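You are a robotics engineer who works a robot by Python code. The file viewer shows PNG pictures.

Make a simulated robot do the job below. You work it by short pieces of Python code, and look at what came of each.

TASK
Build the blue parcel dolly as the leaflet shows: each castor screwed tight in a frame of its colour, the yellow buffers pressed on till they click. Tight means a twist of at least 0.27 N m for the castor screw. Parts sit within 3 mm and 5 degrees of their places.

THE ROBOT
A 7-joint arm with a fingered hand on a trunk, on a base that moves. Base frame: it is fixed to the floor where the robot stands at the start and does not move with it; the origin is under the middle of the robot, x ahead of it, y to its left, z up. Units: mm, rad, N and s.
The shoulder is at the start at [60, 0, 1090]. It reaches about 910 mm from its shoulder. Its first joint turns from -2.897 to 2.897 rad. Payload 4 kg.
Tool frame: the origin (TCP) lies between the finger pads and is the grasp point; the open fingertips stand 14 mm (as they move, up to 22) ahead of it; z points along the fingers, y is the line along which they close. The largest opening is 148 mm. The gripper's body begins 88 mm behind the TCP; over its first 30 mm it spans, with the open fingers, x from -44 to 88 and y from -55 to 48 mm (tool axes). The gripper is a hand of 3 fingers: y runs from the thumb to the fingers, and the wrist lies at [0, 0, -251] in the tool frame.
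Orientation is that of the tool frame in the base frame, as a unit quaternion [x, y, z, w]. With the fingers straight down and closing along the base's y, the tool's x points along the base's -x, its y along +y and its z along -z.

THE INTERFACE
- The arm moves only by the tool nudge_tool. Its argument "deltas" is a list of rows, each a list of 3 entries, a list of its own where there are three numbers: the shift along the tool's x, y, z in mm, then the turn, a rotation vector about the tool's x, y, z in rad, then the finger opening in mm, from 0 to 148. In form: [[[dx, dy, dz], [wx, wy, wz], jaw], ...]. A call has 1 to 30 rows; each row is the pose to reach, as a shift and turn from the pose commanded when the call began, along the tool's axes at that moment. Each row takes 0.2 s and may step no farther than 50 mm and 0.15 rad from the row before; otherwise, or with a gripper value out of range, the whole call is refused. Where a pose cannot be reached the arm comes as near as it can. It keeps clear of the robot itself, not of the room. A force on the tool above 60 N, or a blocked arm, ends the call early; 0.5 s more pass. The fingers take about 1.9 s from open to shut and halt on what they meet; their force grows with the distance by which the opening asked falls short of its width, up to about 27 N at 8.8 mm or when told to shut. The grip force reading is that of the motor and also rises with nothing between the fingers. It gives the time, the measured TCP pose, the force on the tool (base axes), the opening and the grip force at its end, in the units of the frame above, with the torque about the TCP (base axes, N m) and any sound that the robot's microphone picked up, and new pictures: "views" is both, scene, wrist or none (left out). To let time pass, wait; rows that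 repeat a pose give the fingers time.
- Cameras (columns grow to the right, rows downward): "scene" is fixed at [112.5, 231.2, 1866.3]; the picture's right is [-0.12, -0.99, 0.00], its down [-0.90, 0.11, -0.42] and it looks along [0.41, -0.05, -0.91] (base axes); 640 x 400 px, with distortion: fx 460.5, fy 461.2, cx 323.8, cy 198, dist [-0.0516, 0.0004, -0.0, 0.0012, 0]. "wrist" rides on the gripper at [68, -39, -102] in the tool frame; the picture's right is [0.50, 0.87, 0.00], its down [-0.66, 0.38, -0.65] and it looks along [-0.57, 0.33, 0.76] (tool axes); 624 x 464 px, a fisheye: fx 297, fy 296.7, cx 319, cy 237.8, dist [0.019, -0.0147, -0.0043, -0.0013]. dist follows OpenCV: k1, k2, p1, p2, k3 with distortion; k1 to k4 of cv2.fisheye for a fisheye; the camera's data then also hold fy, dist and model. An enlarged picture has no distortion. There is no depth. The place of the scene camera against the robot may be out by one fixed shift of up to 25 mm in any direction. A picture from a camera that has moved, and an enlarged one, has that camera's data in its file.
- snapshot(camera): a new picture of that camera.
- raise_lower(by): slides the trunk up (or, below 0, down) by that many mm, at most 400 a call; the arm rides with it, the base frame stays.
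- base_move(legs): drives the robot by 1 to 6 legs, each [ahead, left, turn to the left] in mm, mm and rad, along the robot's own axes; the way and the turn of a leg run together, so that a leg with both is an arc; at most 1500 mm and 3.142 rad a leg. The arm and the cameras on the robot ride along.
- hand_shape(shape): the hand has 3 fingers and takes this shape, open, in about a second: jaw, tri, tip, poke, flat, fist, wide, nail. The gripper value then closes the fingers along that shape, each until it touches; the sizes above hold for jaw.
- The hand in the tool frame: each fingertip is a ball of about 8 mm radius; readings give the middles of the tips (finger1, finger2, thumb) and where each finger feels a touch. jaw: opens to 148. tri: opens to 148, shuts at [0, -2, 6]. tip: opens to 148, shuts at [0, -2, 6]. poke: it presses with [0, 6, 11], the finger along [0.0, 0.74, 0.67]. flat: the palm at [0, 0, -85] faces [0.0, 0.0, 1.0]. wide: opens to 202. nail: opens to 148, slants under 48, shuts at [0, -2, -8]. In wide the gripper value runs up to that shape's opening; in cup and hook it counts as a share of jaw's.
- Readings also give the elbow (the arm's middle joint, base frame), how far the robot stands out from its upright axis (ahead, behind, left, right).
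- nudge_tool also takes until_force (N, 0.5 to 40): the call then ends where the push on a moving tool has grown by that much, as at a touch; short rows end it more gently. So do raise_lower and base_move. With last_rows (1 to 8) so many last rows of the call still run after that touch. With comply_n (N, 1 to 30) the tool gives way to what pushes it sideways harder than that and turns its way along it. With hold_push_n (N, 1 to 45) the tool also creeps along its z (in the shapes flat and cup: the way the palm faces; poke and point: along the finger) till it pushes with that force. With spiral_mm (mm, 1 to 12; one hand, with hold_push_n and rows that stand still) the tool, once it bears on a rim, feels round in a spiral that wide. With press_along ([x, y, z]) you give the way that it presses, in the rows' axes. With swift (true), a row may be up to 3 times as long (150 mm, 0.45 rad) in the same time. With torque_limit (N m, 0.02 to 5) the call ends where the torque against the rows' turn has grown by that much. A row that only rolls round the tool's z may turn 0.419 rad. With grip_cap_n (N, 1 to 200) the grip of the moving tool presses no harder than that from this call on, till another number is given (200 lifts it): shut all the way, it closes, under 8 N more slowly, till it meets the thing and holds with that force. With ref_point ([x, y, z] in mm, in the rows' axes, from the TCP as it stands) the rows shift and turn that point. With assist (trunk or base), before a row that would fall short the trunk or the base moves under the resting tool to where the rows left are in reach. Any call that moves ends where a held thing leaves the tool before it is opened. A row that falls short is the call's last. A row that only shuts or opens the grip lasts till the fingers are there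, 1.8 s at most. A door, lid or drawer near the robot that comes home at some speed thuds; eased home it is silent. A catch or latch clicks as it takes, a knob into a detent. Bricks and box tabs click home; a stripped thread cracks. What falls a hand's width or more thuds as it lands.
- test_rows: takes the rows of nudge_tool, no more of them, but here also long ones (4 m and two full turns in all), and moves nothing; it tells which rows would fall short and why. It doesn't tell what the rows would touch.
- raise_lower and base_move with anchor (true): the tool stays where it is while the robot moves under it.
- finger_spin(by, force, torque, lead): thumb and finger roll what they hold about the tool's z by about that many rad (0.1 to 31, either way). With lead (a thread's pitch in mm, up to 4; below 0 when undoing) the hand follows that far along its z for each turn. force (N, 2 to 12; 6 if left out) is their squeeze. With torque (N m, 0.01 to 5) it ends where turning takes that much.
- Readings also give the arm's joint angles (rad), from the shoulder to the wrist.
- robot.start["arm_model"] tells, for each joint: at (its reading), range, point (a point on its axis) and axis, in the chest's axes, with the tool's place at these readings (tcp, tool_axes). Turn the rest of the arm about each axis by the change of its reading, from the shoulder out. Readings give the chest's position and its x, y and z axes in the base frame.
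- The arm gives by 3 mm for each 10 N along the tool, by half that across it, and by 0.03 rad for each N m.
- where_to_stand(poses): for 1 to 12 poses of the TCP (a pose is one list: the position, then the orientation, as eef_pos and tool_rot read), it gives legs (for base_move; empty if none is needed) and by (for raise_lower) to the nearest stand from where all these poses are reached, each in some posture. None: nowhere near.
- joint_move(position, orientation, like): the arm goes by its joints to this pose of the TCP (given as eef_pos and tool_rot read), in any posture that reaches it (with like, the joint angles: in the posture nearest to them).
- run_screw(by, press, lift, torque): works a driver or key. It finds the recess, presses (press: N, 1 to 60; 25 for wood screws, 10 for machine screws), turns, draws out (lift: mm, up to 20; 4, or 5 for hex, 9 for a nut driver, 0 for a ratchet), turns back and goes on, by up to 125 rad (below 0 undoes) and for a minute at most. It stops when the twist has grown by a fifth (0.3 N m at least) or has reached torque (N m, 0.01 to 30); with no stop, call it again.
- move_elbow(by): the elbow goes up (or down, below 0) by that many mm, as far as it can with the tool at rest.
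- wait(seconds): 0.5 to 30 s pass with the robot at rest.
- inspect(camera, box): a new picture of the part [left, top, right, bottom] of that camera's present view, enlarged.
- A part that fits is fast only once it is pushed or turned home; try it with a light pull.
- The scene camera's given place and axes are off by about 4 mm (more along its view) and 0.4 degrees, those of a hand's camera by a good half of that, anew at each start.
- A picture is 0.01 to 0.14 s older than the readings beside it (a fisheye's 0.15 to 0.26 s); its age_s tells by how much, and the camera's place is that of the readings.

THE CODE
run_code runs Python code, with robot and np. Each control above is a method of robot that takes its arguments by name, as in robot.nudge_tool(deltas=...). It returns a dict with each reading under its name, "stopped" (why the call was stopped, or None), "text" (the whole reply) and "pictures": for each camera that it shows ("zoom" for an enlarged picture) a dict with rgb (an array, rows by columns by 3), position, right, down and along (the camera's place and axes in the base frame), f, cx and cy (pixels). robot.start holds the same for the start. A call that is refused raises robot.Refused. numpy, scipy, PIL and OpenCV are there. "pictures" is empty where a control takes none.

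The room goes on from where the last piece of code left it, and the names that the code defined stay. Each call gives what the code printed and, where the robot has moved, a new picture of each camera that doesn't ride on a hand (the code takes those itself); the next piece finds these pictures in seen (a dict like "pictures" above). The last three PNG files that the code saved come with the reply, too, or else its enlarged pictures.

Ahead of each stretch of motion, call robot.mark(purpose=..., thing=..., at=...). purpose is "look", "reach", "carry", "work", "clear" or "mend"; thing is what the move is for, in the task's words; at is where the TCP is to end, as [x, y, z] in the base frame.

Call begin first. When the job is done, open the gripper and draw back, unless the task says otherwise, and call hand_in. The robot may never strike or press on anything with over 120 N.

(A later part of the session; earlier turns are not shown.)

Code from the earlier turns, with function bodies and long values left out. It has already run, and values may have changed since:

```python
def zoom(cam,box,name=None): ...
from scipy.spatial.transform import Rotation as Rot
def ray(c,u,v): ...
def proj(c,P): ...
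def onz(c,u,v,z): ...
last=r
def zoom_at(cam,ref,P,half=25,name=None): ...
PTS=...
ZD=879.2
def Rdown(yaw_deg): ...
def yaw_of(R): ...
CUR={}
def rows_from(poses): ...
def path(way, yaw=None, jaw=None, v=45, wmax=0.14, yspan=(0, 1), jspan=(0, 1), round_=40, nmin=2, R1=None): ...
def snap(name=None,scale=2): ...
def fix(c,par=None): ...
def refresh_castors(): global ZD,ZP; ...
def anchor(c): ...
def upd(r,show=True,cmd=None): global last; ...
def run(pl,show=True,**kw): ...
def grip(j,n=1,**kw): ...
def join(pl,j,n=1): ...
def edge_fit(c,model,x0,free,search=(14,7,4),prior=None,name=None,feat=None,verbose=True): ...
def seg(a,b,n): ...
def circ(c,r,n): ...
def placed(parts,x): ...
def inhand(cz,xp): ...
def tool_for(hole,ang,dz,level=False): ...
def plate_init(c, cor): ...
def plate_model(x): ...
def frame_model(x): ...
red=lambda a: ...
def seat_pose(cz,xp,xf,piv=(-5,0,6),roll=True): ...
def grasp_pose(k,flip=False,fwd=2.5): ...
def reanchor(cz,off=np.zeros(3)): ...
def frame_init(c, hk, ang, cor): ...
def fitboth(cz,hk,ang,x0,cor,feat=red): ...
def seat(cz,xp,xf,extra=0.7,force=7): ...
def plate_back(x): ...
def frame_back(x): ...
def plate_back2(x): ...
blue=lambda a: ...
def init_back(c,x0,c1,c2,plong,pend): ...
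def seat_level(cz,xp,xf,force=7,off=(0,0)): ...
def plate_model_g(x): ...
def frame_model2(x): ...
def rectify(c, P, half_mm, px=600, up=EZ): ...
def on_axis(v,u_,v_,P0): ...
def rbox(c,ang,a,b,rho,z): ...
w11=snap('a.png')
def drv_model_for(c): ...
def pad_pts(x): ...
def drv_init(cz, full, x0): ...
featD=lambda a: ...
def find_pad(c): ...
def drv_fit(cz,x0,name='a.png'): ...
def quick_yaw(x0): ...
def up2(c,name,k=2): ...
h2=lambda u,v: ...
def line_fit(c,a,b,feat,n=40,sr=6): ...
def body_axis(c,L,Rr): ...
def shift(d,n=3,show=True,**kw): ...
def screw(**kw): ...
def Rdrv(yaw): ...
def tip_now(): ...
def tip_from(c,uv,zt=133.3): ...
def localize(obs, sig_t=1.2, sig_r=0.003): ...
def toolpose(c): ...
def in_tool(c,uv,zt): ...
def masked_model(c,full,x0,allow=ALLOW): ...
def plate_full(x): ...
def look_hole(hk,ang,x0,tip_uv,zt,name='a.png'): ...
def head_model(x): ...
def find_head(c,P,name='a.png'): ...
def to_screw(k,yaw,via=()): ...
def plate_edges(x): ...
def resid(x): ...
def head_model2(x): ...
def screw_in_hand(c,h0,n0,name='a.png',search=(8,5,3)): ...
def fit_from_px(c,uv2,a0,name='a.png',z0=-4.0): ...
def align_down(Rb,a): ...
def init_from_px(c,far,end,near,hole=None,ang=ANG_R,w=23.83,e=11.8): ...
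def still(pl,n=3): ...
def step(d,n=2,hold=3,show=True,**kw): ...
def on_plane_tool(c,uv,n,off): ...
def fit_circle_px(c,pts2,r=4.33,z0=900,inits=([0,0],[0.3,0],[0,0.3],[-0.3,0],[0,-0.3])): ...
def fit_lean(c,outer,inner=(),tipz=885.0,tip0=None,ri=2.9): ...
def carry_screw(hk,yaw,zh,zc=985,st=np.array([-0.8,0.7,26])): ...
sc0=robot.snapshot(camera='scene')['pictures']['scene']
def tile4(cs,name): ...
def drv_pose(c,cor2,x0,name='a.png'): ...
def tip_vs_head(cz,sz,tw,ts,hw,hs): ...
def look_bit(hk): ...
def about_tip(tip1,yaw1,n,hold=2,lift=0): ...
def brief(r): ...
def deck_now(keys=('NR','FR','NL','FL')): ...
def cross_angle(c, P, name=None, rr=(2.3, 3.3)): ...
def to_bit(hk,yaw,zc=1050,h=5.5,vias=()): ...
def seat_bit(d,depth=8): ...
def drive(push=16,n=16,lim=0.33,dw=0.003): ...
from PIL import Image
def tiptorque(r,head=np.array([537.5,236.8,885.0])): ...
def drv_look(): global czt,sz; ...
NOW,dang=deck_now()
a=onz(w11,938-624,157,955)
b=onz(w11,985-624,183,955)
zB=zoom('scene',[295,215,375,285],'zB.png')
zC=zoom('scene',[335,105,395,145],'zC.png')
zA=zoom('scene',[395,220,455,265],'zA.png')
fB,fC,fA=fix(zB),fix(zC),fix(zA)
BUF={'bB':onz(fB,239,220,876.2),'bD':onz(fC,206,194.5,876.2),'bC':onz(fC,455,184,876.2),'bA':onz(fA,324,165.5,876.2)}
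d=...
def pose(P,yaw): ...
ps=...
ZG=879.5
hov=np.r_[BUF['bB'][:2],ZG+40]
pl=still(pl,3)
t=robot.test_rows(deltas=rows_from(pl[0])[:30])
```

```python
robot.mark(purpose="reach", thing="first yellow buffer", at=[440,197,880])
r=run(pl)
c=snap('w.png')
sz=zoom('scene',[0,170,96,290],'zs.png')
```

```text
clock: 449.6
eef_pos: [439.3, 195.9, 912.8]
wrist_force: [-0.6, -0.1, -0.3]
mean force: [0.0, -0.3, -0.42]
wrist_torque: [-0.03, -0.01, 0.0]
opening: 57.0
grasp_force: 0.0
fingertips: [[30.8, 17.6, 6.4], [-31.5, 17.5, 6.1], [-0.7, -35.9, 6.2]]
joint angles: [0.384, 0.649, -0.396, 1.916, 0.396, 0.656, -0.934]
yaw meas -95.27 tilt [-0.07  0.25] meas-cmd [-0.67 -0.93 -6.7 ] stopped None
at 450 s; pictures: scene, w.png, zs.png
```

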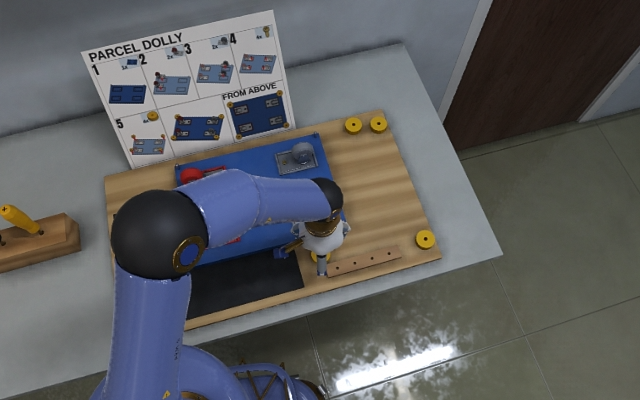

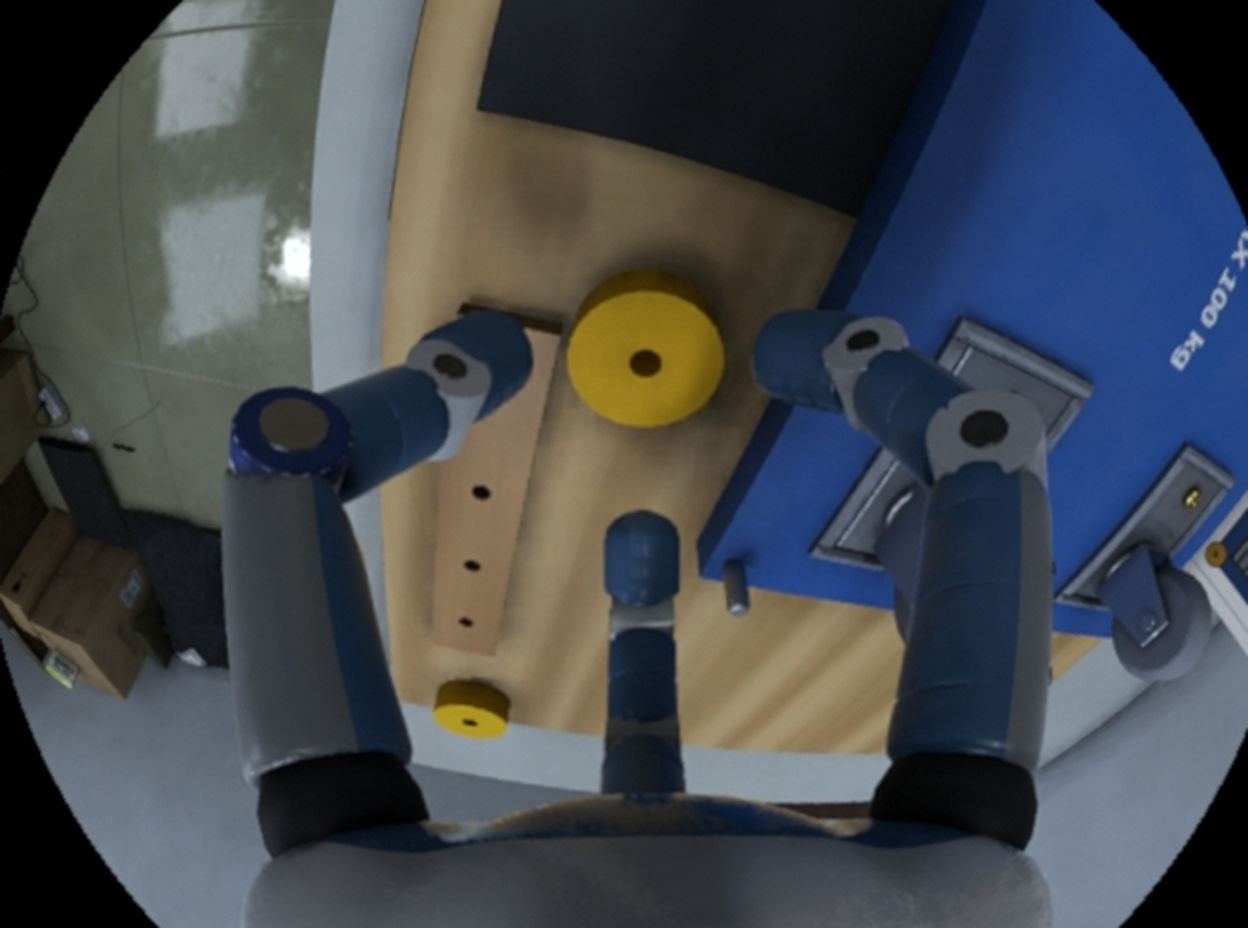

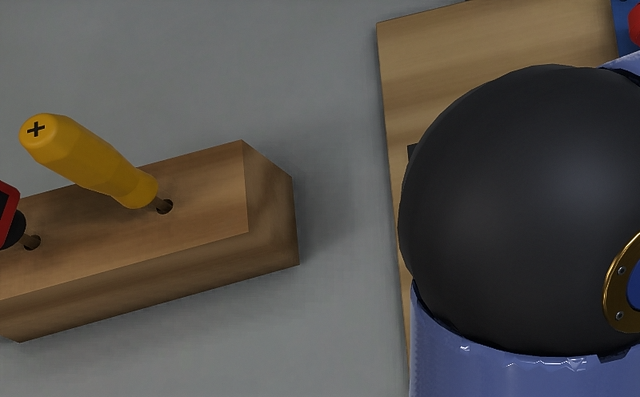

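```python
import cv2
from scipy.optimize import least_squares
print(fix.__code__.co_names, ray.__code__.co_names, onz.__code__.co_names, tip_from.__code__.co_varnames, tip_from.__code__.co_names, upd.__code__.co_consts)
def rays_of(c,uv):
    uv=np.asarray(uv,float)
    d=np.array(c['along'])[None]+((uv[:,0]-c['cx'])/c['f'])[:,None]*np.array(c['right'])[None]+((uv[:,1]-c['cy'])/c['f'])[:,None]*np.array(c['down'])[None]
    return np.array(c['position'],float),d
def top_contour(c,seed):
    im=cv2.GaussianBlur(c['rgb'],(0,0),1.0).astype(float)
    s=np.median(im[int(seed[1])-4:int(seed[1])+5,int(seed[0])-4:int(seed[0])+5].reshape(-1,3),0)
    y=(im[...,0]+im[...,1])/2-im[...,2]; ys=(s[0]+s[1])/2-s[2]
    m=(y>0.78*ys).astype(np.uint8)
    n,lab=cv2.connectedComponents(m); m=(lab==lab[int(seed[1]),int(seed[0])]).astype(np.uint8)
    cs,h=cv2.findContours(m,cv2.RETR_CCOMP,cv2.CHAIN_APPROX_NONE)
    cs=sorted(cs,key=len,reverse=True)
    return [q[:,0,:].astype(float) for q in cs[:2]]
def circ_on(c,uv,P0,nrm):
    o,d=rays_of(c,uv); nrm=np.array(nrm,float)
    t=((np.array(P0)-o)@nrm)/(d@nrm); P=o+t[:,None]*d
    e1=np.cross(nrm,[0,1,0]); e1/=np.linalg.norm(e1); e2=np.cross(nrm,e1)
    m=P.mean(0); q=np.c_[(P-m)@e1,(P-m)@e2]
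    f=lambda x:np.hypot(q[:,0]-x[0],q[:,1]-x[1])-x[2]
    s=least_squares(f,[0,0,np.median(np.hypot(q[:,0],q[:,1]))],loss='soft_l1',f_scale=0.3)
    s=least_squares(f,s.x,loss='cauchy',f_scale=0.15)
    return m+s.x[0]*e1+s.x[1]*e2,s.x[2],np.mean(np.abs(f(s.x))<0.3)
def buf_look(P,z=None,half=30,name='zb.png',R=21.0):
    w=robot.snapshot(camera='wrist')['pictures']['wrist']
    pts=np.array([proj(w,np.array(P)+half*np.array([np.cos(a),np.sin(a),0])) for a in np.linspace(0,6.28,12)])[:,:2]
    b=[int(pts[:,0].min()),int(pts[:,1].min()),int(pts[:,0].max()),int(pts[:,1].max())]
    c=zoom('wrist',b,None) if False else robot.inspect(camera='wrist',box=b)['pictures']['zoom']
    cf=fix(c)
    toc=np.array(c['position'])-P; toc[2]=0; toc/=np.linalg.norm(toc)
    seed=proj(cf,np.array(P)+12*toc)
    cs=top_contour(c,seed)
    C,r,q=circ_on(cf,cs[0],P,[0,0,1])
    o=np.array(cf['position']); C2=o+(C-o)*R/r
    out=c['rgb'].copy()
    for a in np.linspace(0,6.28,60):
        u,v=proj(cf,C+r*np.array([np.cos(a),np.sin(a),0]))[:2]; cv2.circle(out,(int(round(u)),int(round(v))),1,(255,0,0),-1)
    Hh=None
    if len(cs)>1: Hh,rh,qh=circ_on(cf,cs[1],P,[0,0,1]); print('hole',Hh,'r',round(rh,2))
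    Image.fromarray(out).save(name)
    print('rim',C,'r',round(r,2),'inl',round(q,2),'-> by size',C2)
    return C,C2,cf
C,C2,cf=buf_look(BUF['bB'])
print(CUR['p'],CUR['pm'])
```

```text
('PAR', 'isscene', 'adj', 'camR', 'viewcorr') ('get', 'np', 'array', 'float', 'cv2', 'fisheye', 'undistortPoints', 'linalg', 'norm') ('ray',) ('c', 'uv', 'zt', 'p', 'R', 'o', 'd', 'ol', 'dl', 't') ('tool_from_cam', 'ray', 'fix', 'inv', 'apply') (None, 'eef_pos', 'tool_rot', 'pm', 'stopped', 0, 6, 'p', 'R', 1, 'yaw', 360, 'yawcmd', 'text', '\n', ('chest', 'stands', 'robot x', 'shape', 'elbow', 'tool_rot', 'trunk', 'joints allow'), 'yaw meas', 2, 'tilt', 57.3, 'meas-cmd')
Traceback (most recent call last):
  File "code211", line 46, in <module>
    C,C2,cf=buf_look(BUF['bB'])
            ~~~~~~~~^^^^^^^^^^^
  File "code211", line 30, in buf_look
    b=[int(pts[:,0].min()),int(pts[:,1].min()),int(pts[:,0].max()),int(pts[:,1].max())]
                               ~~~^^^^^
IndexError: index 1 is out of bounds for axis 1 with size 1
at 450 s; pictures: none, as the robot has not moved
```

```python
def pj(c,P): return np.ravel(proj(c,np.array(P,float)))[:2]
def buf_look(P,half=30,name='zb.png',R=21.0,nrm=(0,0,1)):
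    P=np.array(P,float)
    w=robot.snapshot(camera='wrist')['pictures']['wrist']
    pts=np.array([pj(w,P+half*np.array([np.cos(a),np.sin(a),0])) for a in np.linspace(0,6.28,12)])
    b=[int(pts[:,0].min()),int(pts[:,1].min()),int(pts[:,0].max()),int(pts[:,1].max())]
    c=robot.inspect(camera='wrist',box=b)['pictures']['zoom']
    cf=fix(c)
    toc=np.array(c['position'])-P; toc[2]=0; toc/=np.linalg.norm(toc)
    seed=pj(cf,P+12*toc)
    cs=top_contour(c,seed)
    C,r,q=circ_on(cf,cs[0],P,nrm)
    o=np.array(cf['position']); C2=o+(C-o)*R/r
    out=c['rgb'].copy()
    for a in np.linspace(0,6.28,60):
        u,v=pj(cf,C+r*np.array([np.cos(a),np.sin(a),0])); cv2.circle(out,(int(round(u)),int(round(v))),1,(255,0,0),-1)
    if len(cs)>1 and len(cs[1])>30: Hh,rh,qh=circ_on(cf,cs[1],P,nrm); print('hole',Hh,'r',round(rh,2))
    Image.fromarray(out).save(name)
    print('rim',C,'r',round(r,2),'inl',round(q,2),'-> by size',C2)
    return C,C2,cf
C,C2,cf=buf_look(BUF['bB'])
print(CUR['p'],CUR['pm'])
```

```text
hole [442.35 198.04 876.2 ] r 4.42
rim [442.2  198.04 876.2 ] r 20.8 inl 0.85 -> by size [442.53 197.36 874.89]
[439.3 195.9 912.8] [439.3 195.9 912.8]
at 450 s; pictures: zb.png
```

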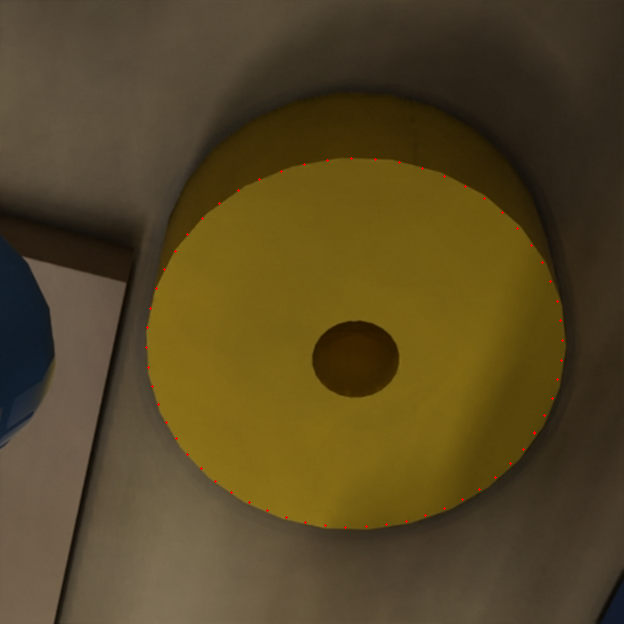

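```python
def descend_to(xy,z,yaw,jaw=None,v=12):
    off=CUR['p']-CUR['pm']
    p1=np.r_[xy,z]+off
    mid=np.r_[p1[:2],CUR['p'][2]-0.35*(CUR['p'][2]-p1[2])]
    return run(still(path([mid,p1],yaw=yaw,jaw=jaw,v=v,round_=6),2))
r=descend_to(C[:2],ZG,-95,54)
print(r.get('touch'))
C,C2,cf=buf_look(np.r_[C[:2],876.2])
```

```text
clock: 450.9
eef_pos: [441.0, 199.3, 882.0]
wrist_force: [-0.2, 1.0, 0.2]
mean force: [0.04, 0.03, -0.27]
wrist_torque: [0.0, 0.01, -0.03]
opening: 53.9
grasp_force: 0.0
fingertips: [[29.6, 17.1, 5.9], [-29.7, 16.9, 6.3], [0.2, -34.8, 6.1]]
joint angles: [0.412, 0.719, -0.353, 1.913, 0.426, 0.588, -0.96]
yaw meas -94.78 tilt [-0.16  0.17] meas-cmd [-1.2   1.26  2.5 ] stopped None
None
hole [440.96 196.23 876.2 ] r 4.4
rim [440.92 196.15 876.2 ] r 20.95 inl 1.0 -> by size [441.01 195.96 875.92]
at 451 s; pictures: scene, zb.png
```

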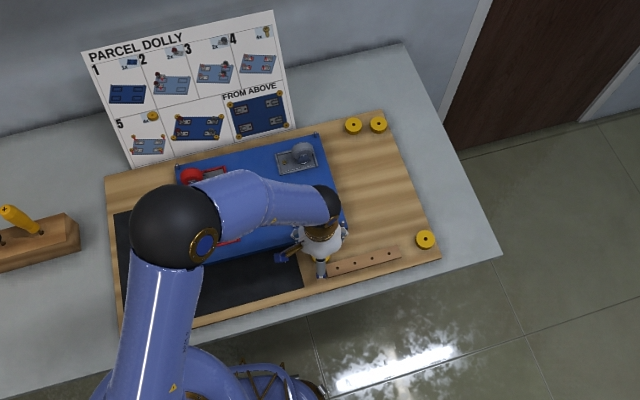

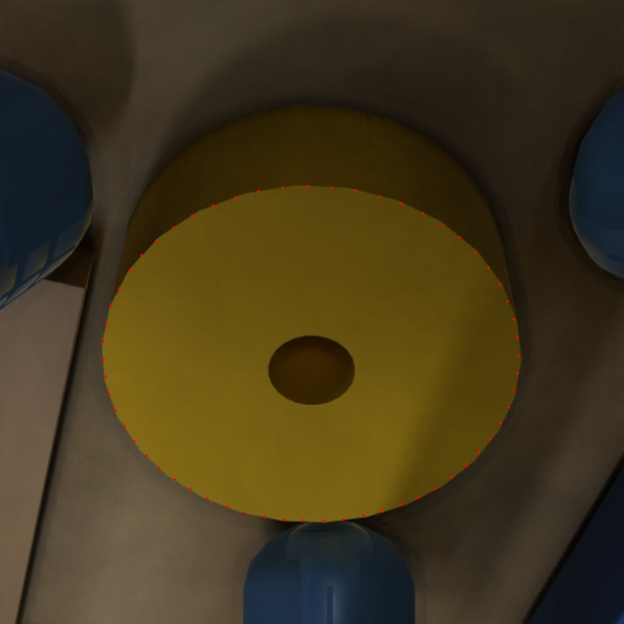

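```python
def settle_grip(d,jaw0,cap=200):
    p=CUR['p']+np.array(d,float); R=CUR['R']
    poses=[(CUR['p']+0.6*np.array(d,float),R,jaw0),(p,R,jaw0),(p,R,jaw0),(p,R,0),(p,R,0),(p,R,0)]
    return run((poses,CUR['yawcmd'],0),grip_cap_n=cap)
r=settle_grip([0,-3.2,-3.6],54)
C,C2,cf=buf_look(np.r_[C[:2],876.2])
def in_hand(P): 
    return Rot.from_quat(last['tool_rot']).inv().apply(np.array(P)-np.array(last['eef_pos']))
print('in hand',in_hand(C2))
```

```text
clock: 453.0
eef_pos: [441.2, 196.1, 876.4]
wrist_force: [0.3, 1.2, 0.2]
mean force: [0.17, 0.92, 1.16]
wrist_torque: [-0.02, 0.03, -0.04]
opening: 35.7
grasp_force: 27.1
fingertips: [[23.0, 13.6, 4.2], [-21.6, 12.7, 4.5], [-0.4, -22.8, 5.1]]
touch: [[19.0, 11.6, 4.7], [-17.8, 10.7, 4.9], [-1.4, -18.1, 4.2]]
joint angles: [0.422, 0.73, -0.347, 1.908, 0.429, 0.581, -0.967]
yaw meas -94.78 tilt [-0.07  0.25] meas-cmd [-1.    1.26  0.5 ] stopped None
hole [445.06 195.29 876.2 ] r 4.39
rim [445.   195.25 876.2 ] r 20.96 inl 0.94 -> by size [445.07 195.11 876.01]
in hand [-0.66  3.94  0.38]
at 453 s; pictures: scene, zb.png
```

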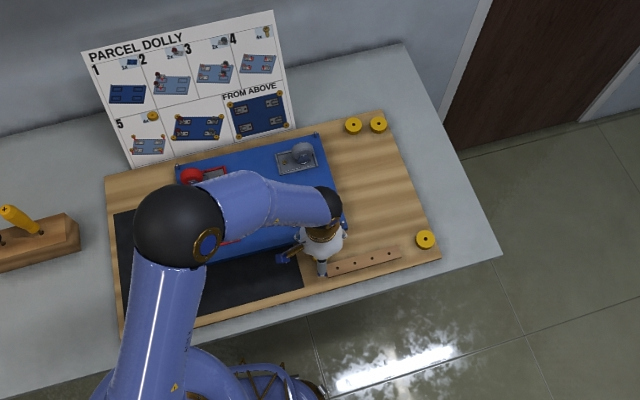

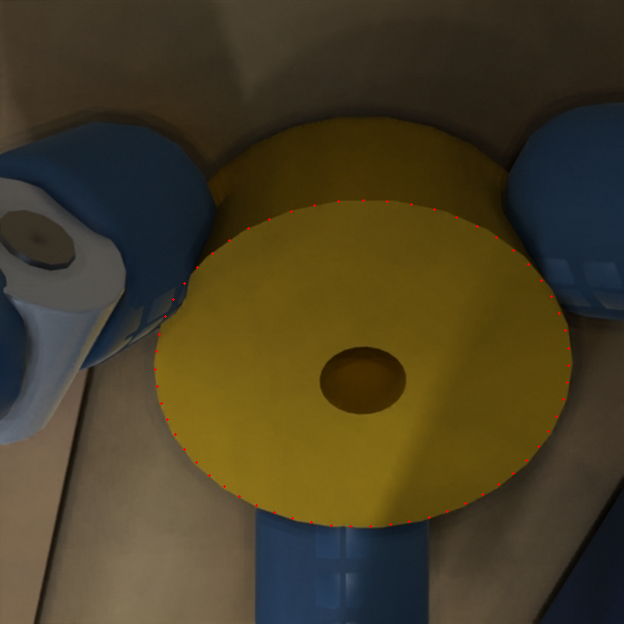

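```python
BH=in_hand(C2)
def to_pin(k,yaw,via,zh=970,v=42):
    R=Rdown(yaw); o=R.apply([BH[0],BH[1],0])
    tgt=np.r_[NOW[k][:2]-o[:2],zh]
    p=CUR['p']
    way=[[p[0],p[1],p[2]+60]]+via+[tgt]
    pl=still(path(way,yaw=yaw,jaw=0,v=v,round_=35,yspan=(0.12,0.9)),3)
    t=robot.test_rows(deltas=rows_from(pl[0])[:30]); print(len(pl[0]),t['text'])
    return pl
pl=to_pin('FL',-115,[[480,250,985],[660,470,990]])
robot.mark(purpose="carry", thing="first yellow buffer, to the far left pin", at=[689,513,896])
r=run(pl)
c=snap('w.png')
```

```text
18 every row is in reach
fingertips at the last pose, as now bent (base frame): [[710.0, 530.0, 966.0], [690.0, 489.0, 966.0], [667.0, 524.0, 966.0]]
clock: 456.7
eef_pos: [688.7, 514.2, 971.0]
wrist_force: [0.3, 0.7, 0.0]
mean force: [0.25, -0.4, -0.2]
wrist_torque: [0.02, 0.03, 0.0]
opening: 35.7
grasp_force: 27.4
fingertips: [[23.0, 13.6, 4.2], [-21.6, 12.7, 4.5], [-0.4, -22.8, 5.1]]
touch: [[18.2, 10.8, 4.5], [-18.0, 10.8, 5.1], [-0.4, -18.2, 4.9]]
joint angles: [-0.307, 0.923, -0.461, 1.178, 0.405, 1.131, 0.267]
yaw meas -114.65 tilt [-0.22  0.13] meas-cmd [-0.36  1.29  1.  ] stopped None
at 457 s; pictures: scene, w.png
```

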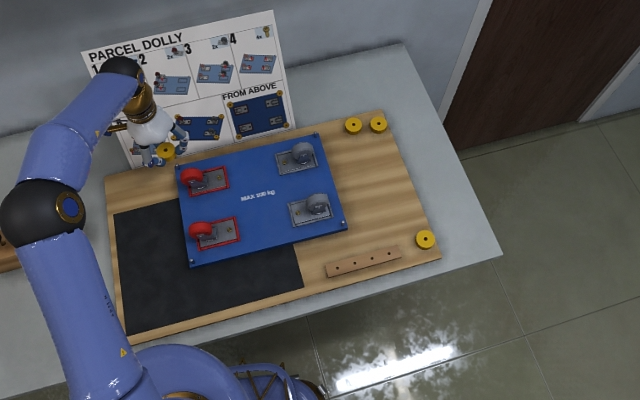

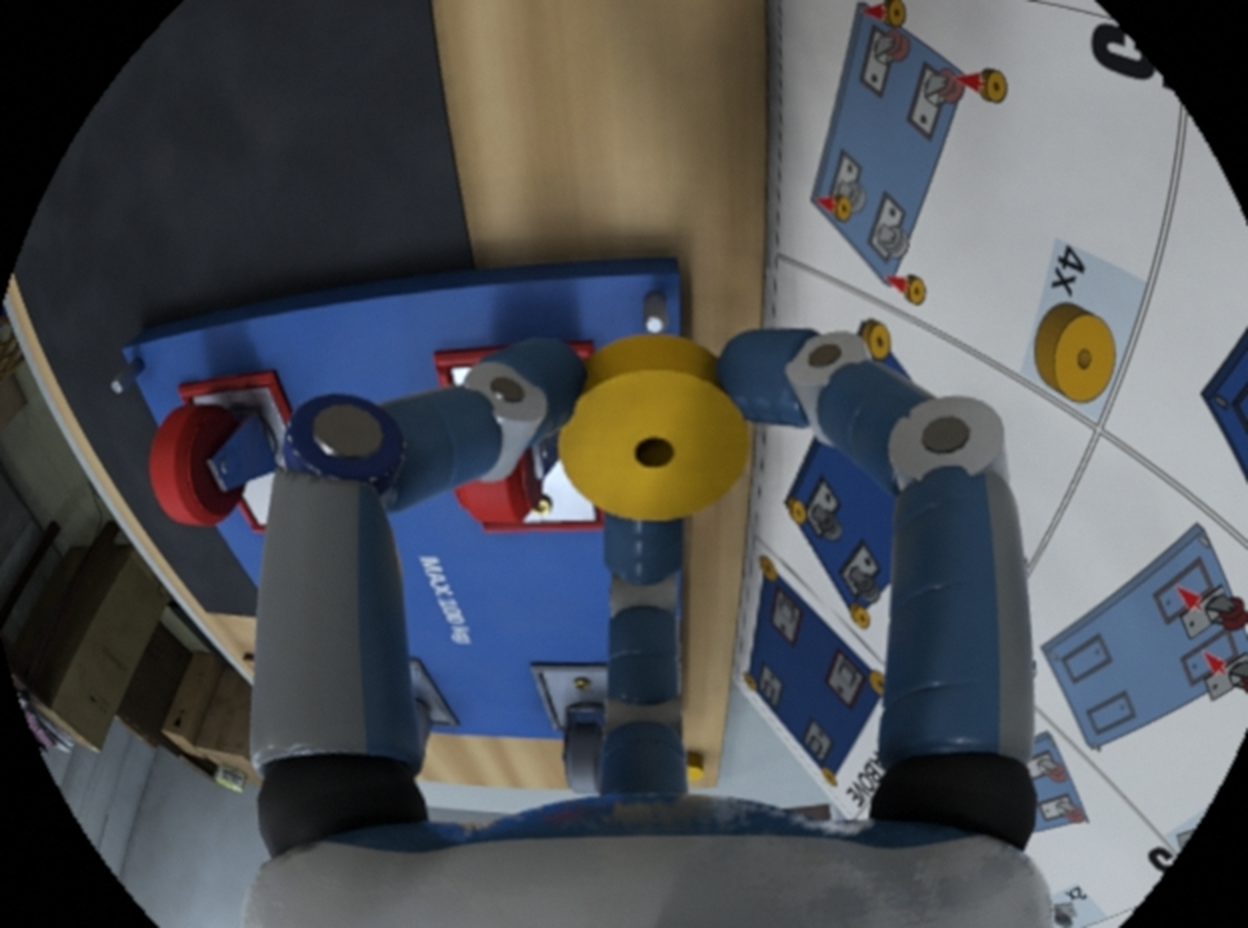

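```python
def cur_buf(): 
    return np.array(last['eef_pos'])+Rot.from_quat(last['tool_rot']).apply(BH)
C,C2,cf=buf_look(cur_buf()); print('in hand',in_hand(C2))
def pin_zoom(k,half=9):
    w=robot.snapshot(camera='wrist')['pictures']['wrist']
    u,v=pj(w,NOW[k]-[0,0,8])
    return zoom('wrist',[int(u-22),int(v-22),int(u+22),int(v+22)],'zp.png')
cp=pin_zoom('FL')
sz=zoom('scene',[145,135,200,178],'zs.png')
```

```text
hole [689.68 513.61 970.6 ] r 4.5
rim [687.45 515.57 970.6 ] r 19.91 inl 0.1 -> by size [687.92 511.27 965.01]
in hand [-2.99  0.54  5.99]
at 457 s; pictures: zb.png, zp.png, zs.png
```

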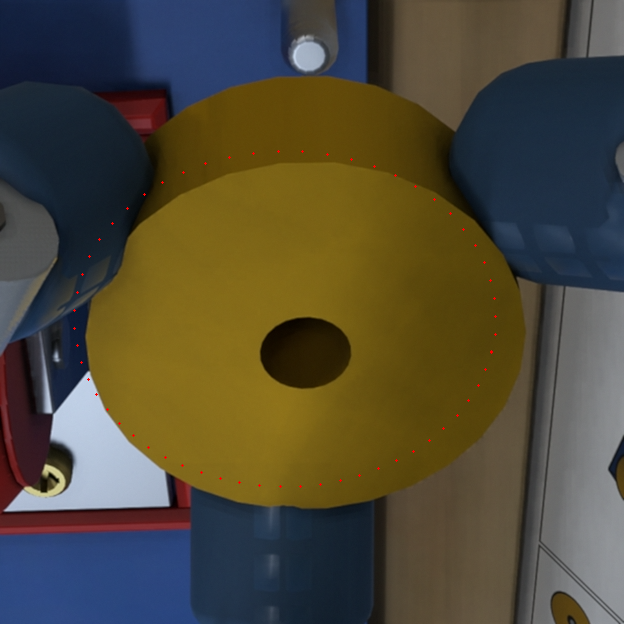

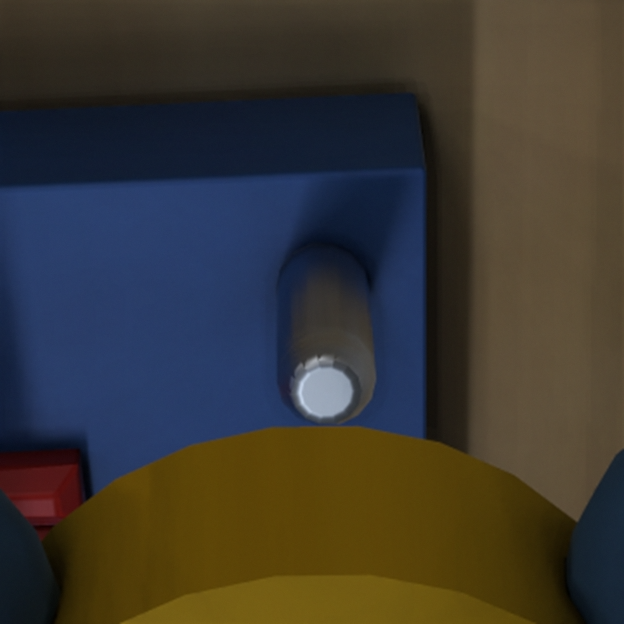

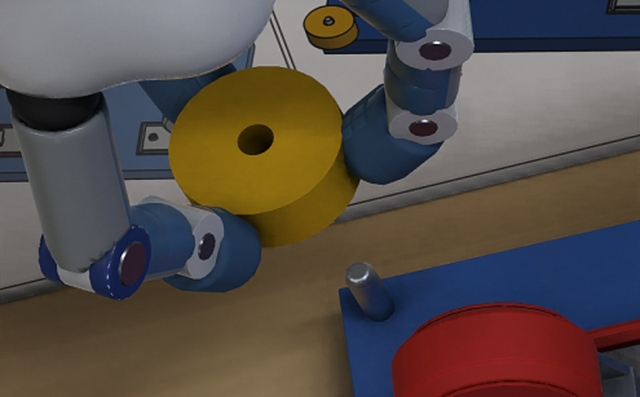

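```python
from scipy.ndimage import map_coordinates
def pjs(c,P):
    d=np.asarray(P,float)-np.array(c['position'],float)
    z=d@np.array(c['along']); return np.c_[c['cx']+c['f']*(d@np.array(c['right']))/z, c['cy']+c['f']*(d@np.array(c['down']))/z]
def buf_pts(x,cam,lower=True,R=21.0):
    C=x[:3]; n=np.array([x[3],x[4],1.0]); n/=np.linalg.norm(n)
    e1=np.cross([0,1,0],n); e1/=np.linalg.norm(e1); e2=np.cross(n,e1)
    out=[];tan=[]
    def arc(C,r,A):
        out.append(C+r*(np.cos(A)[:,None]*e1+np.sin(A)[:,None]*e2)); tan.append(-np.sin(A)[:,None]*e1+np.cos(A)[:,None]*e2)
    arc(C,R,np.linspace(0,2*np.pi,90,endpoint=False)); arc(C,4.45,np.linspace(0,2*np.pi,36,endpoint=False))
    if lower:
        arc(C-16*n,R,cam+np.linspace(-0.62,0.62,24))
    return np.vstack(out),np.vstack(tan)
def buf_fit(c,C0,n0=(0,0),free=(0,1,2,3,4),name='zb.png',searches=(22,10,5,3),lower=True):
    im=np.log(cv2.GaussianBlur(c['rgb'].astype(np.float32),(0,0),1.2)+12)
    x=np.r_[C0,n0].astype(float); free=list(free)
    d=np.array(c['position'])-C0; cam=np.arctan2(d[1],d[0])
    for sr in searches:
        P,T=buf_pts(x,cam,lower); uv=pjs(c,P); t=pjs(c,P+0.1*T)-uv; t/=np.linalg.norm(t,axis=1)[:,None]; nn=np.c_[t[:,1],-t[:,0]]
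        s=np.arange(-sr,sr+0.01,0.5); G=uv[:,None,:]+s[None,:,None]*nn[:,None,:]
        V=np.stack([map_coordinates(im[...,k],[G[...,1],G[...,0]],order=1,mode='nearest') for k in range(3)],-1)
        g=np.linalg.norm(V[:,2:]-V[:,:-2],axis=-1); i=g.argmax(1); obs=uv+s[1:-1][i][:,None]*nn; wgt=np.clip(g.max(1)/0.04,0,1)
        def f(y):
            xx=x.copy(); xx[free]=y
            return np.r_[wgt*((pjs(c,buf_pts(xx,cam,lower)[0])-obs)*nn).sum(1), xx[3:]*3]
        so=least_squares(f,x[free],loss='cauchy',f_scale=max(0.7,sr/8)); x[free]=so.x
    out=c['rgb'].copy()
    for u,v in pjs(c,buf_pts(x,cam,lower)[0]): cv2.circle(out,(int(round(u)),int(round(v))),1,(255,0,0),-1)
    if name: Image.fromarray(out).save(name)
    res=f(so.x)[:-2]; print('fit',np.round(x[:3],2),'tilt',np.round(np.degrees(x[3:]),2),'inl',round(np.mean(np.abs(res)<1.2),2))
    return x
xb=buf_fit(cf,cur_buf()); print('in hand',in_hand(xb[:3]))
fs=fix(sz); fp=fix(cp)
def ray2(c,u,v): return ray(c,u,v)
Pw=onz(fp,326,392,NOW['FL'][2]); print('pin wrist',Pw,'top dia',np.linalg.norm(onz(fp,298,392,900)-onz(fp,354,392,900)),'body',np.linalg.norm(onz(fp,278,330,890)-onz(fp,373,330,890)))
Ps=onz(fs,358.5,272,NOW['FL'][2]); print('pin scene',Ps,NOW['FL'])
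print('pin base wrist',onz(fp,324,285,ZD+0.6))
Bs=onz(fs,255,139.5,xb[2]); print('buf scene',Bs)
print('buf-pin wrist',xb[:3]-Pw,'scene',Bs-Ps)
```

```text
fit [689.76 513.05 969.8 ] tilt [0.65 0.69] inl 0.74
in hand [-0.6   1.44  1.19]
pin wrist [691.85 509.88 900.22] top dia 4.479193881971856 body 7.8913388068714365
pin scene [692.14 510.4  900.22] [692.35 510.64 900.22]
pin base wrist [692.03 510.03 880.25]
buf scene [690.64 515.11 969.8 ]
buf-pin wrist [-2.09  3.18 69.58] scene [-1.5   4.7  69.58]
at 457 s; pictures: zb.png
```

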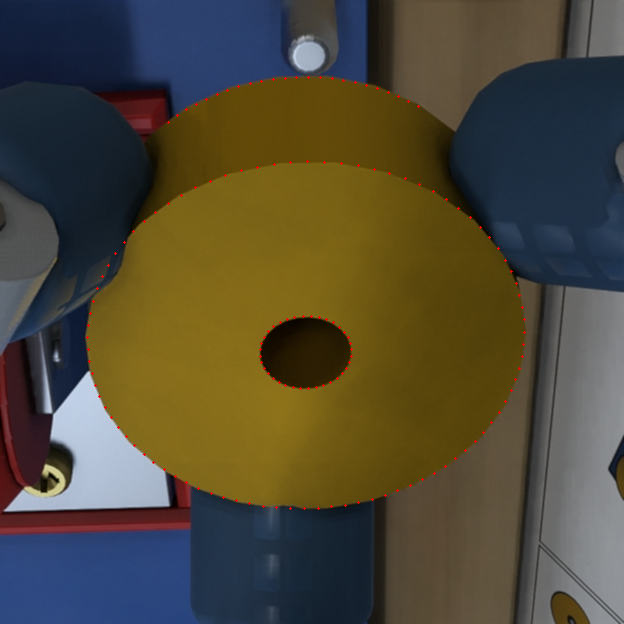

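```python
BH=in_hand(xb[:3])
def lower_to(dxy,dz,v=14,nh=3):
    p=CUR['p']; p1=p+np.r_[dxy,dz]; mid=np.r_[p1[:2],p[2]+0.4*dz]
    return run(still(path([mid,p1],yaw=CUR['yawcmd'],v=v,round_=8),nh))
r=lower_to([2.0,-3.9],-49.5)
def wrist_buf(half=30):
    P=cur_buf(); w=robot.snapshot(camera='wrist')['pictures']['wrist']
    pts=np.array([pj(w,P-[0,0,4]+half*np.array([np.cos(a),np.sin(a),0])) for a in np.linspace(0,6.28,12)])
    b=[int(pts[:,0].min()),int(pts[:,1].min()),int(pts[:,0].max()),int(pts[:,1].max())]
    cf=fix(robot.inspect(camera='wrist',box=b)['pictures']['zoom'])
    return buf_fit(cf,P),cf
xb,cf=wrist_buf(); print('in hand',in_hand(xb[:3]))
c=snap('w.png')
sz=zoom('scene',[150,145,200,184],'zs.png')
```

```text
clock: 458.4
eef_pos: [689.7, 510.7, 922.6]
wrist_force: [0.6, 0.7, -1.0]
mean force: [0.02, -0.16, -0.27]
wrist_torque: [0.01, 0.03, 0.02]
opening: 35.7
grasp_force: 26.7
fingertips: [[23.0, 13.6, 4.2], [-21.6, 12.7, 4.5], [-0.4, -22.8, 5.1]]
touch: [[18.6, 11.3, 5.9], [-17.8, 10.6, 5.0], [0.1, -18.0, 5.2]]
joint angles: [-0.288, 0.995, -0.433, 1.196, 0.422, 1.042, 0.248]
yaw meas -114.65 tilt [-0.22  0.13] meas-cmd [-1.36  1.69  2.1 ] stopped None
fit [691.5  509.71 922.34] tilt [0.82 0.12] inl 0.75
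in hand [-0.15  2.05  0.25]
at 458 s; pictures: scene, zb.png, w.png, zs.png
```

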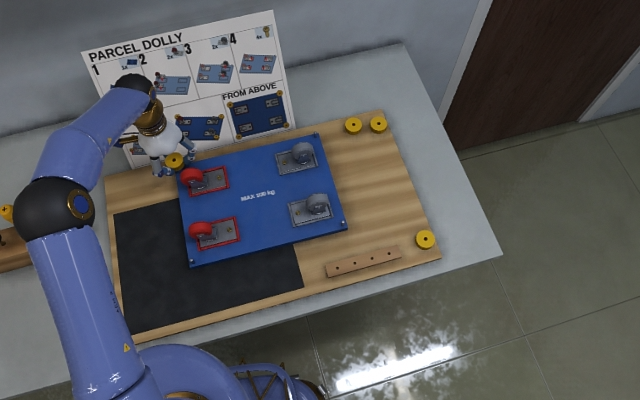

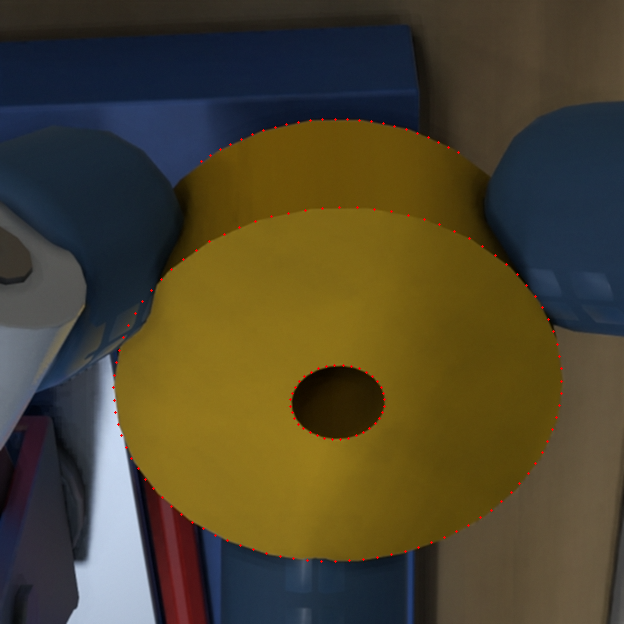

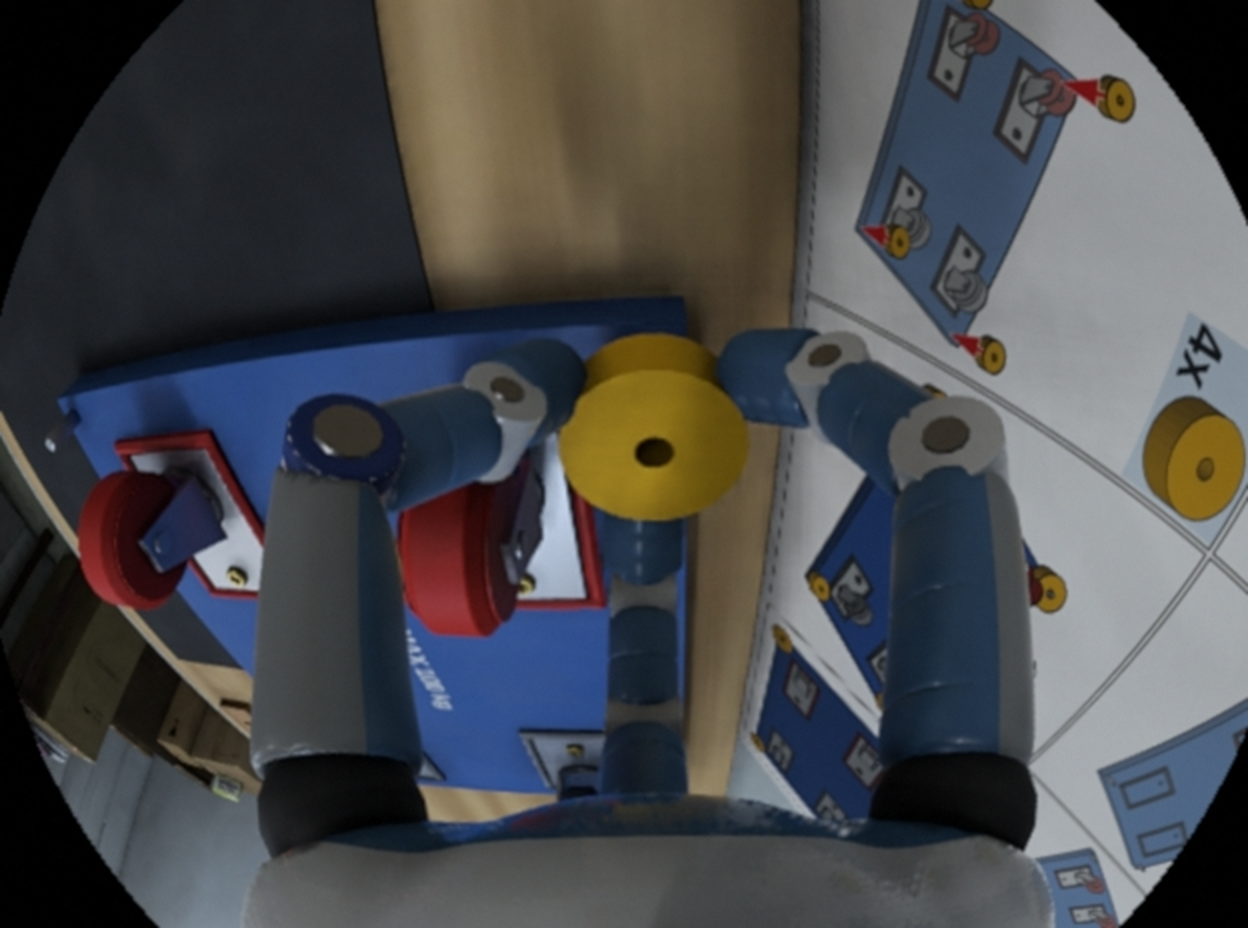

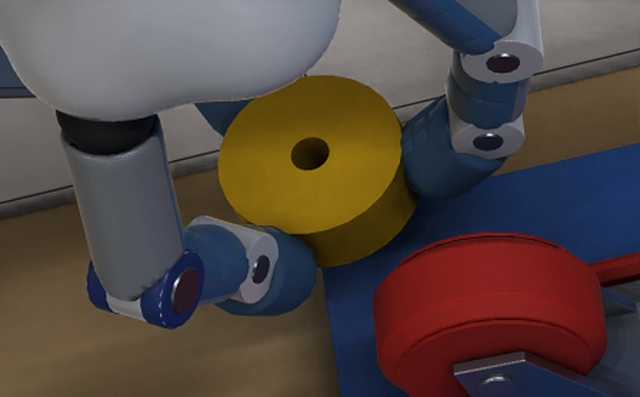

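```python
K0=onz(fp,424,169,880.2); K1=onz(cf,419,92,880.2); pin=Pw+(K1-K0)
print(K0,K1,'pin',pin,'buf-pin wrist',xb[:3]-pin)
fs=fix(sz); Bs=onz(fs,310,154,xb[2]); print('scene',Bs-Ps)
```

```text
[699.19 520.88 880.2 ] [700.14 521.67 880.2 ] pin [692.79 510.66 900.22] buf-pin wrist [-1.29 -0.96 22.12]
scene [-0.83 -0.53 22.12]
at 458 s; pictures: none, as the robot has not moved
```

```python
def slide_on(dxy,dz,f=7):
    p=CUR['p']; R=CUR['R']
    poses=[(p+np.r_[dxy,-2],R,0)]+[(p+np.r_[dxy,-2+(dz+2)*(i+1)/7],R,0) for i in range(7)]
    R0=CUR['R']
    r=run((poses,CUR['yawcmd'],0),until_force=f)
    return r
robot.mark(purpose="work", thing="first yellow buffer, onto the far left pin", at=[691,511,896])
r=slide_on([1.1,0.7],-29)
print(r['text'][:200])
xb,cf=wrist_buf(); print('in hand',in_hand(xb[:3]))
sz=zoom('scene',[150,145,200,184],'zs.png')
```

```text
clock: 460.9
eef_pos: [690.6, 510.8, 894.8]
wrist_force: [-0.9, -0.1, 2.4]
wrist_torque: [0.06, -0.02, -0.02]
opening: 36.0
grasp_force: 26.6
fingertips: [[22.6, 12.9, 5.0], [-22.3, 12.0, 4.8], [-0.4, -22.8, 5.1]]
touch: [[19.5, 11.3, 4.7], [-18.1, 9.9, 5.3], [0.0, -18.8, 5.9]]
joint angles: [-0.279, 1.042, -0.417, 1.185, 0.431, 1.002, 0.248]
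heard: snap
stopped in row 8: the force on the tool changed by as much as was asked; the commanded pose now lies on the row's line, as far along as the tool got
yaw meas -114.75 tilt [-0.22  0.13] meas-cmd [-1.56  1.09  3.3 ] stopped stopped in row 8: the force on the tool changed by as much as was asked; the commanded pose now lies on the row's line, as far along as the tool got
clock: 460.9
eef_pos: [690.6, 510.8, 894.8]
tool_rot: [0.842, 0.539, -0.001, -0.002]
wrist_force: [-0.9, -0.1, 2.4]
wrist_torque: [0.06, -0.02, -0.02]
opening: 36.0
grasp_force: 26.6
shape: jaw
finger
fit [692.22 509.42 895.92] tilt [ 0.38 -0.02] inl 0.83
in hand [-0.58  2.05 -1.12]
at 461 s; pictures: scene, zb.png, zs.png
```

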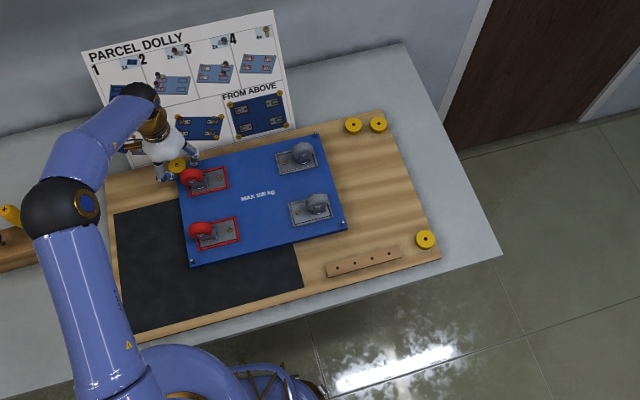

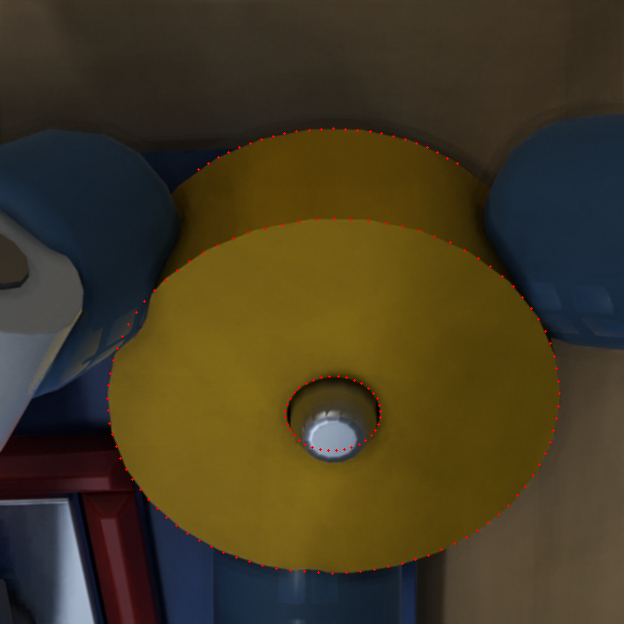

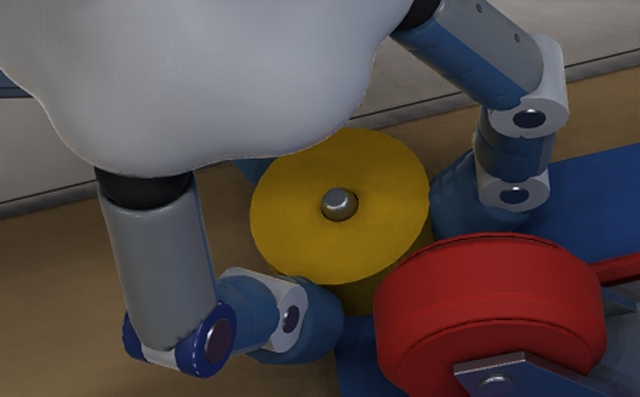

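```python
CUR['R']=Rdown(CUR['yawcmd'])
def light_pull(dz=3.0):
    p=CUR['p']; R=CUR['R']
    poses=[(p+[0,0,dz*0.6],R,0)]+[(p+[0,0,dz],R,0)]*3
    return run((poses,CUR['yawcmd'],0))
r=light_pull(3.0)
xb,cf=wrist_buf()
```

```text
clock: 461.8
eef_pos: [690.7, 510.9, 895.2]
wrist_force: [-0.5, -0.5, -4.4]
mean force: [-0.56, -2.01, -3.77]
wrist_torque: [0.0, 0.01, -0.01]
opening: 35.7
grasp_force: 26.9
fingertips: [[22.6, 12.9, 5.0], [-22.3, 12.0, 4.8], [-0.4, -22.8, 5.1]]
touch: [[18.1, 11.8, 4.9], [-18.1, 9.8, 4.7], [0.1, -19.5, 5.1]]
joint angles: [-0.279, 1.04, -0.417, 1.185, 0.429, 1.004, 0.248]
yaw meas -114.65 tilt [-0.32  0.07] meas-cmd [ 0.1  0.1 -2.6] stopped None
fit [692.16 509.37 895.92] tilt [ 0.39 -0.01] inl 0.85
at 462 s; pictures: scene, zb.png
```

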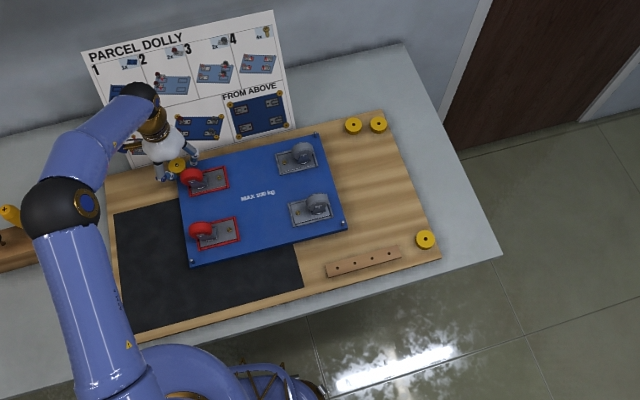

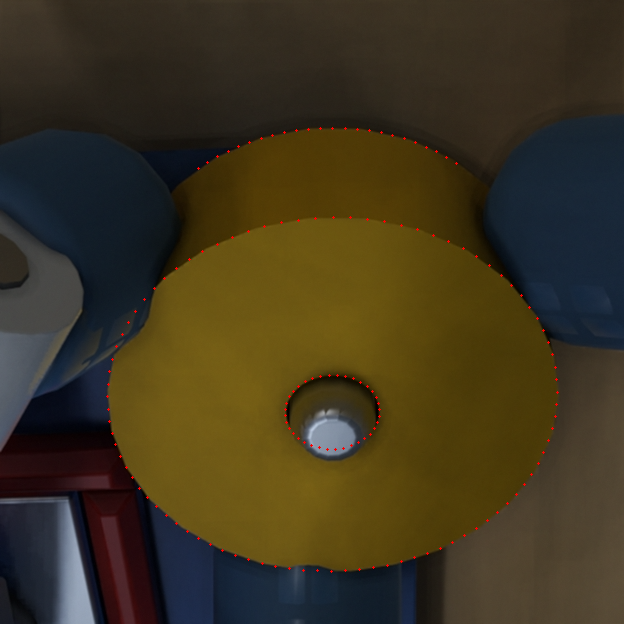

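```python
def release_and_go(via,hov,yaw,jaw=56,v=45,zup=992):
    p=CUR['p'].copy(); R=CUR['R']
    CUR['jaw']=jaw
    pl=path([[p[0],p[1],zup]]+via+[hov],yaw=yaw,jaw=jaw,v=v,round_=35,yspan=(0.18,0.9))
    pl=still(pl,3)
    poses=[(p-[0,0,1.5],R,jaw)]+list(pl[0])
    CUR['jaw']=0
    pl=(poses,)+tuple(pl[1:])
    t=robot.test_rows(deltas=rows_from(pl[0])[:30]); print(len(pl[0]),t['text'])
    return pl,t
pl,t=release_and_go([[490,70,988]],np.r_[BUF['bA'][:2],912],-165)
for q in pl[0][:7]: print(np.round(q[0],0), round(yaw_of(q[1]),1), q[2])
```

```text
24 every row is in reach
fingertips at the last pose, as now bent (base frame): [[472.0, -47.0, 907.0], [430.0, -58.0, 907.0], [442.0, -18.0, 907.0]]
[691. 511. 896.] -115.0 56
[691. 511. 903.] -115.0 56.0
[691. 511. 920.] -115.0 56.0
[691. 511. 947.] -115.0 56.0
[687. 502. 983.] -115.2 56.0
[669. 464. 992.] -117.6 56.0
[651. 424. 991.] -121.5 56.0
at 462 s; pictures: scene
```

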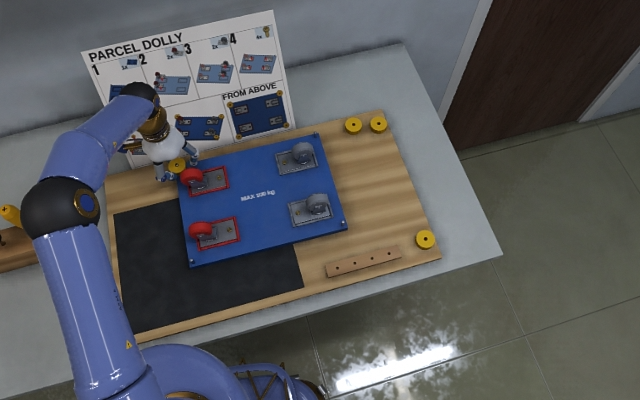

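```python
poses=list(pl[0]); poses[0]=(CUR['p'].copy(),CUR['R'],56)
robot.mark(purpose="clear", thing="first yellow buffer", at=[691,511,990])
r=run((poses[:1],-115,56),show=False)
robot.mark(purpose="reach", thing="second yellow buffer", at=[446,-41,878])
r=run((poses[1:],)+tuple(pl[1:]))
def loose_buf(P,half=32):
    P=np.array(P,float); w=robot.snapshot(camera='wrist')['pictures']['wrist']
    pts=np.array([pj(w,P-[0,0,4]+half*np.array([np.cos(a),np.sin(a),0])) for a in np.linspace(0,6.28,12)])
    b=[int(pts[:,0].min()),int(pts[:,1].min()),int(pts[:,0].max()),int(pts[:,1].max())]
    cf=fix(robot.inspect(camera='wrist',box=b)['pictures']['zoom'])
    x=buf_fit(cf,P,free=(0,1),searches=(40,20,8),name=None)
    x=buf_fit(cf,x[:3],free=(0,1,2),searches=(8,4,3))
    print('rel TCP',x[:3]-np.array(last['eef_pos']))
    return x,cf
xb,cf=loose_buf(BUF['bA'])
```

```text
clock: 468.9
eef_pos: [448.4, -40.2, 911.4]
wrist_force: [-0.4, -0.5, 0.3]
mean force: [0.07, -0.09, -0.06]
wrist_torque: [0.0, -0.01, 0.04]
opening: 56.0
grasp_force: 0.0
fingertips: [[31.3, 18.2, 6.1], [-30.4, 17.3, 5.8], [-0.3, -35.9, 5.6]]
joint angles: [0.735, 1.166, -0.592, 0.934, 0.583, 1.18, 0.066]
yaw meas -164.83 tilt [-0.33 -0.16] meas-cmd [ 2.24  0.4  -0.6 ] stopped None
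fit [445.74 -39.9  876.2 ] tilt [0. 0.] inl 0.68
fit [445.49 -40.09 875.55] tilt [0. 0.] inl 0.89
rel TCP [ -2.91   0.11 -35.85]
at 469 s; pictures: scene, zb.png
```

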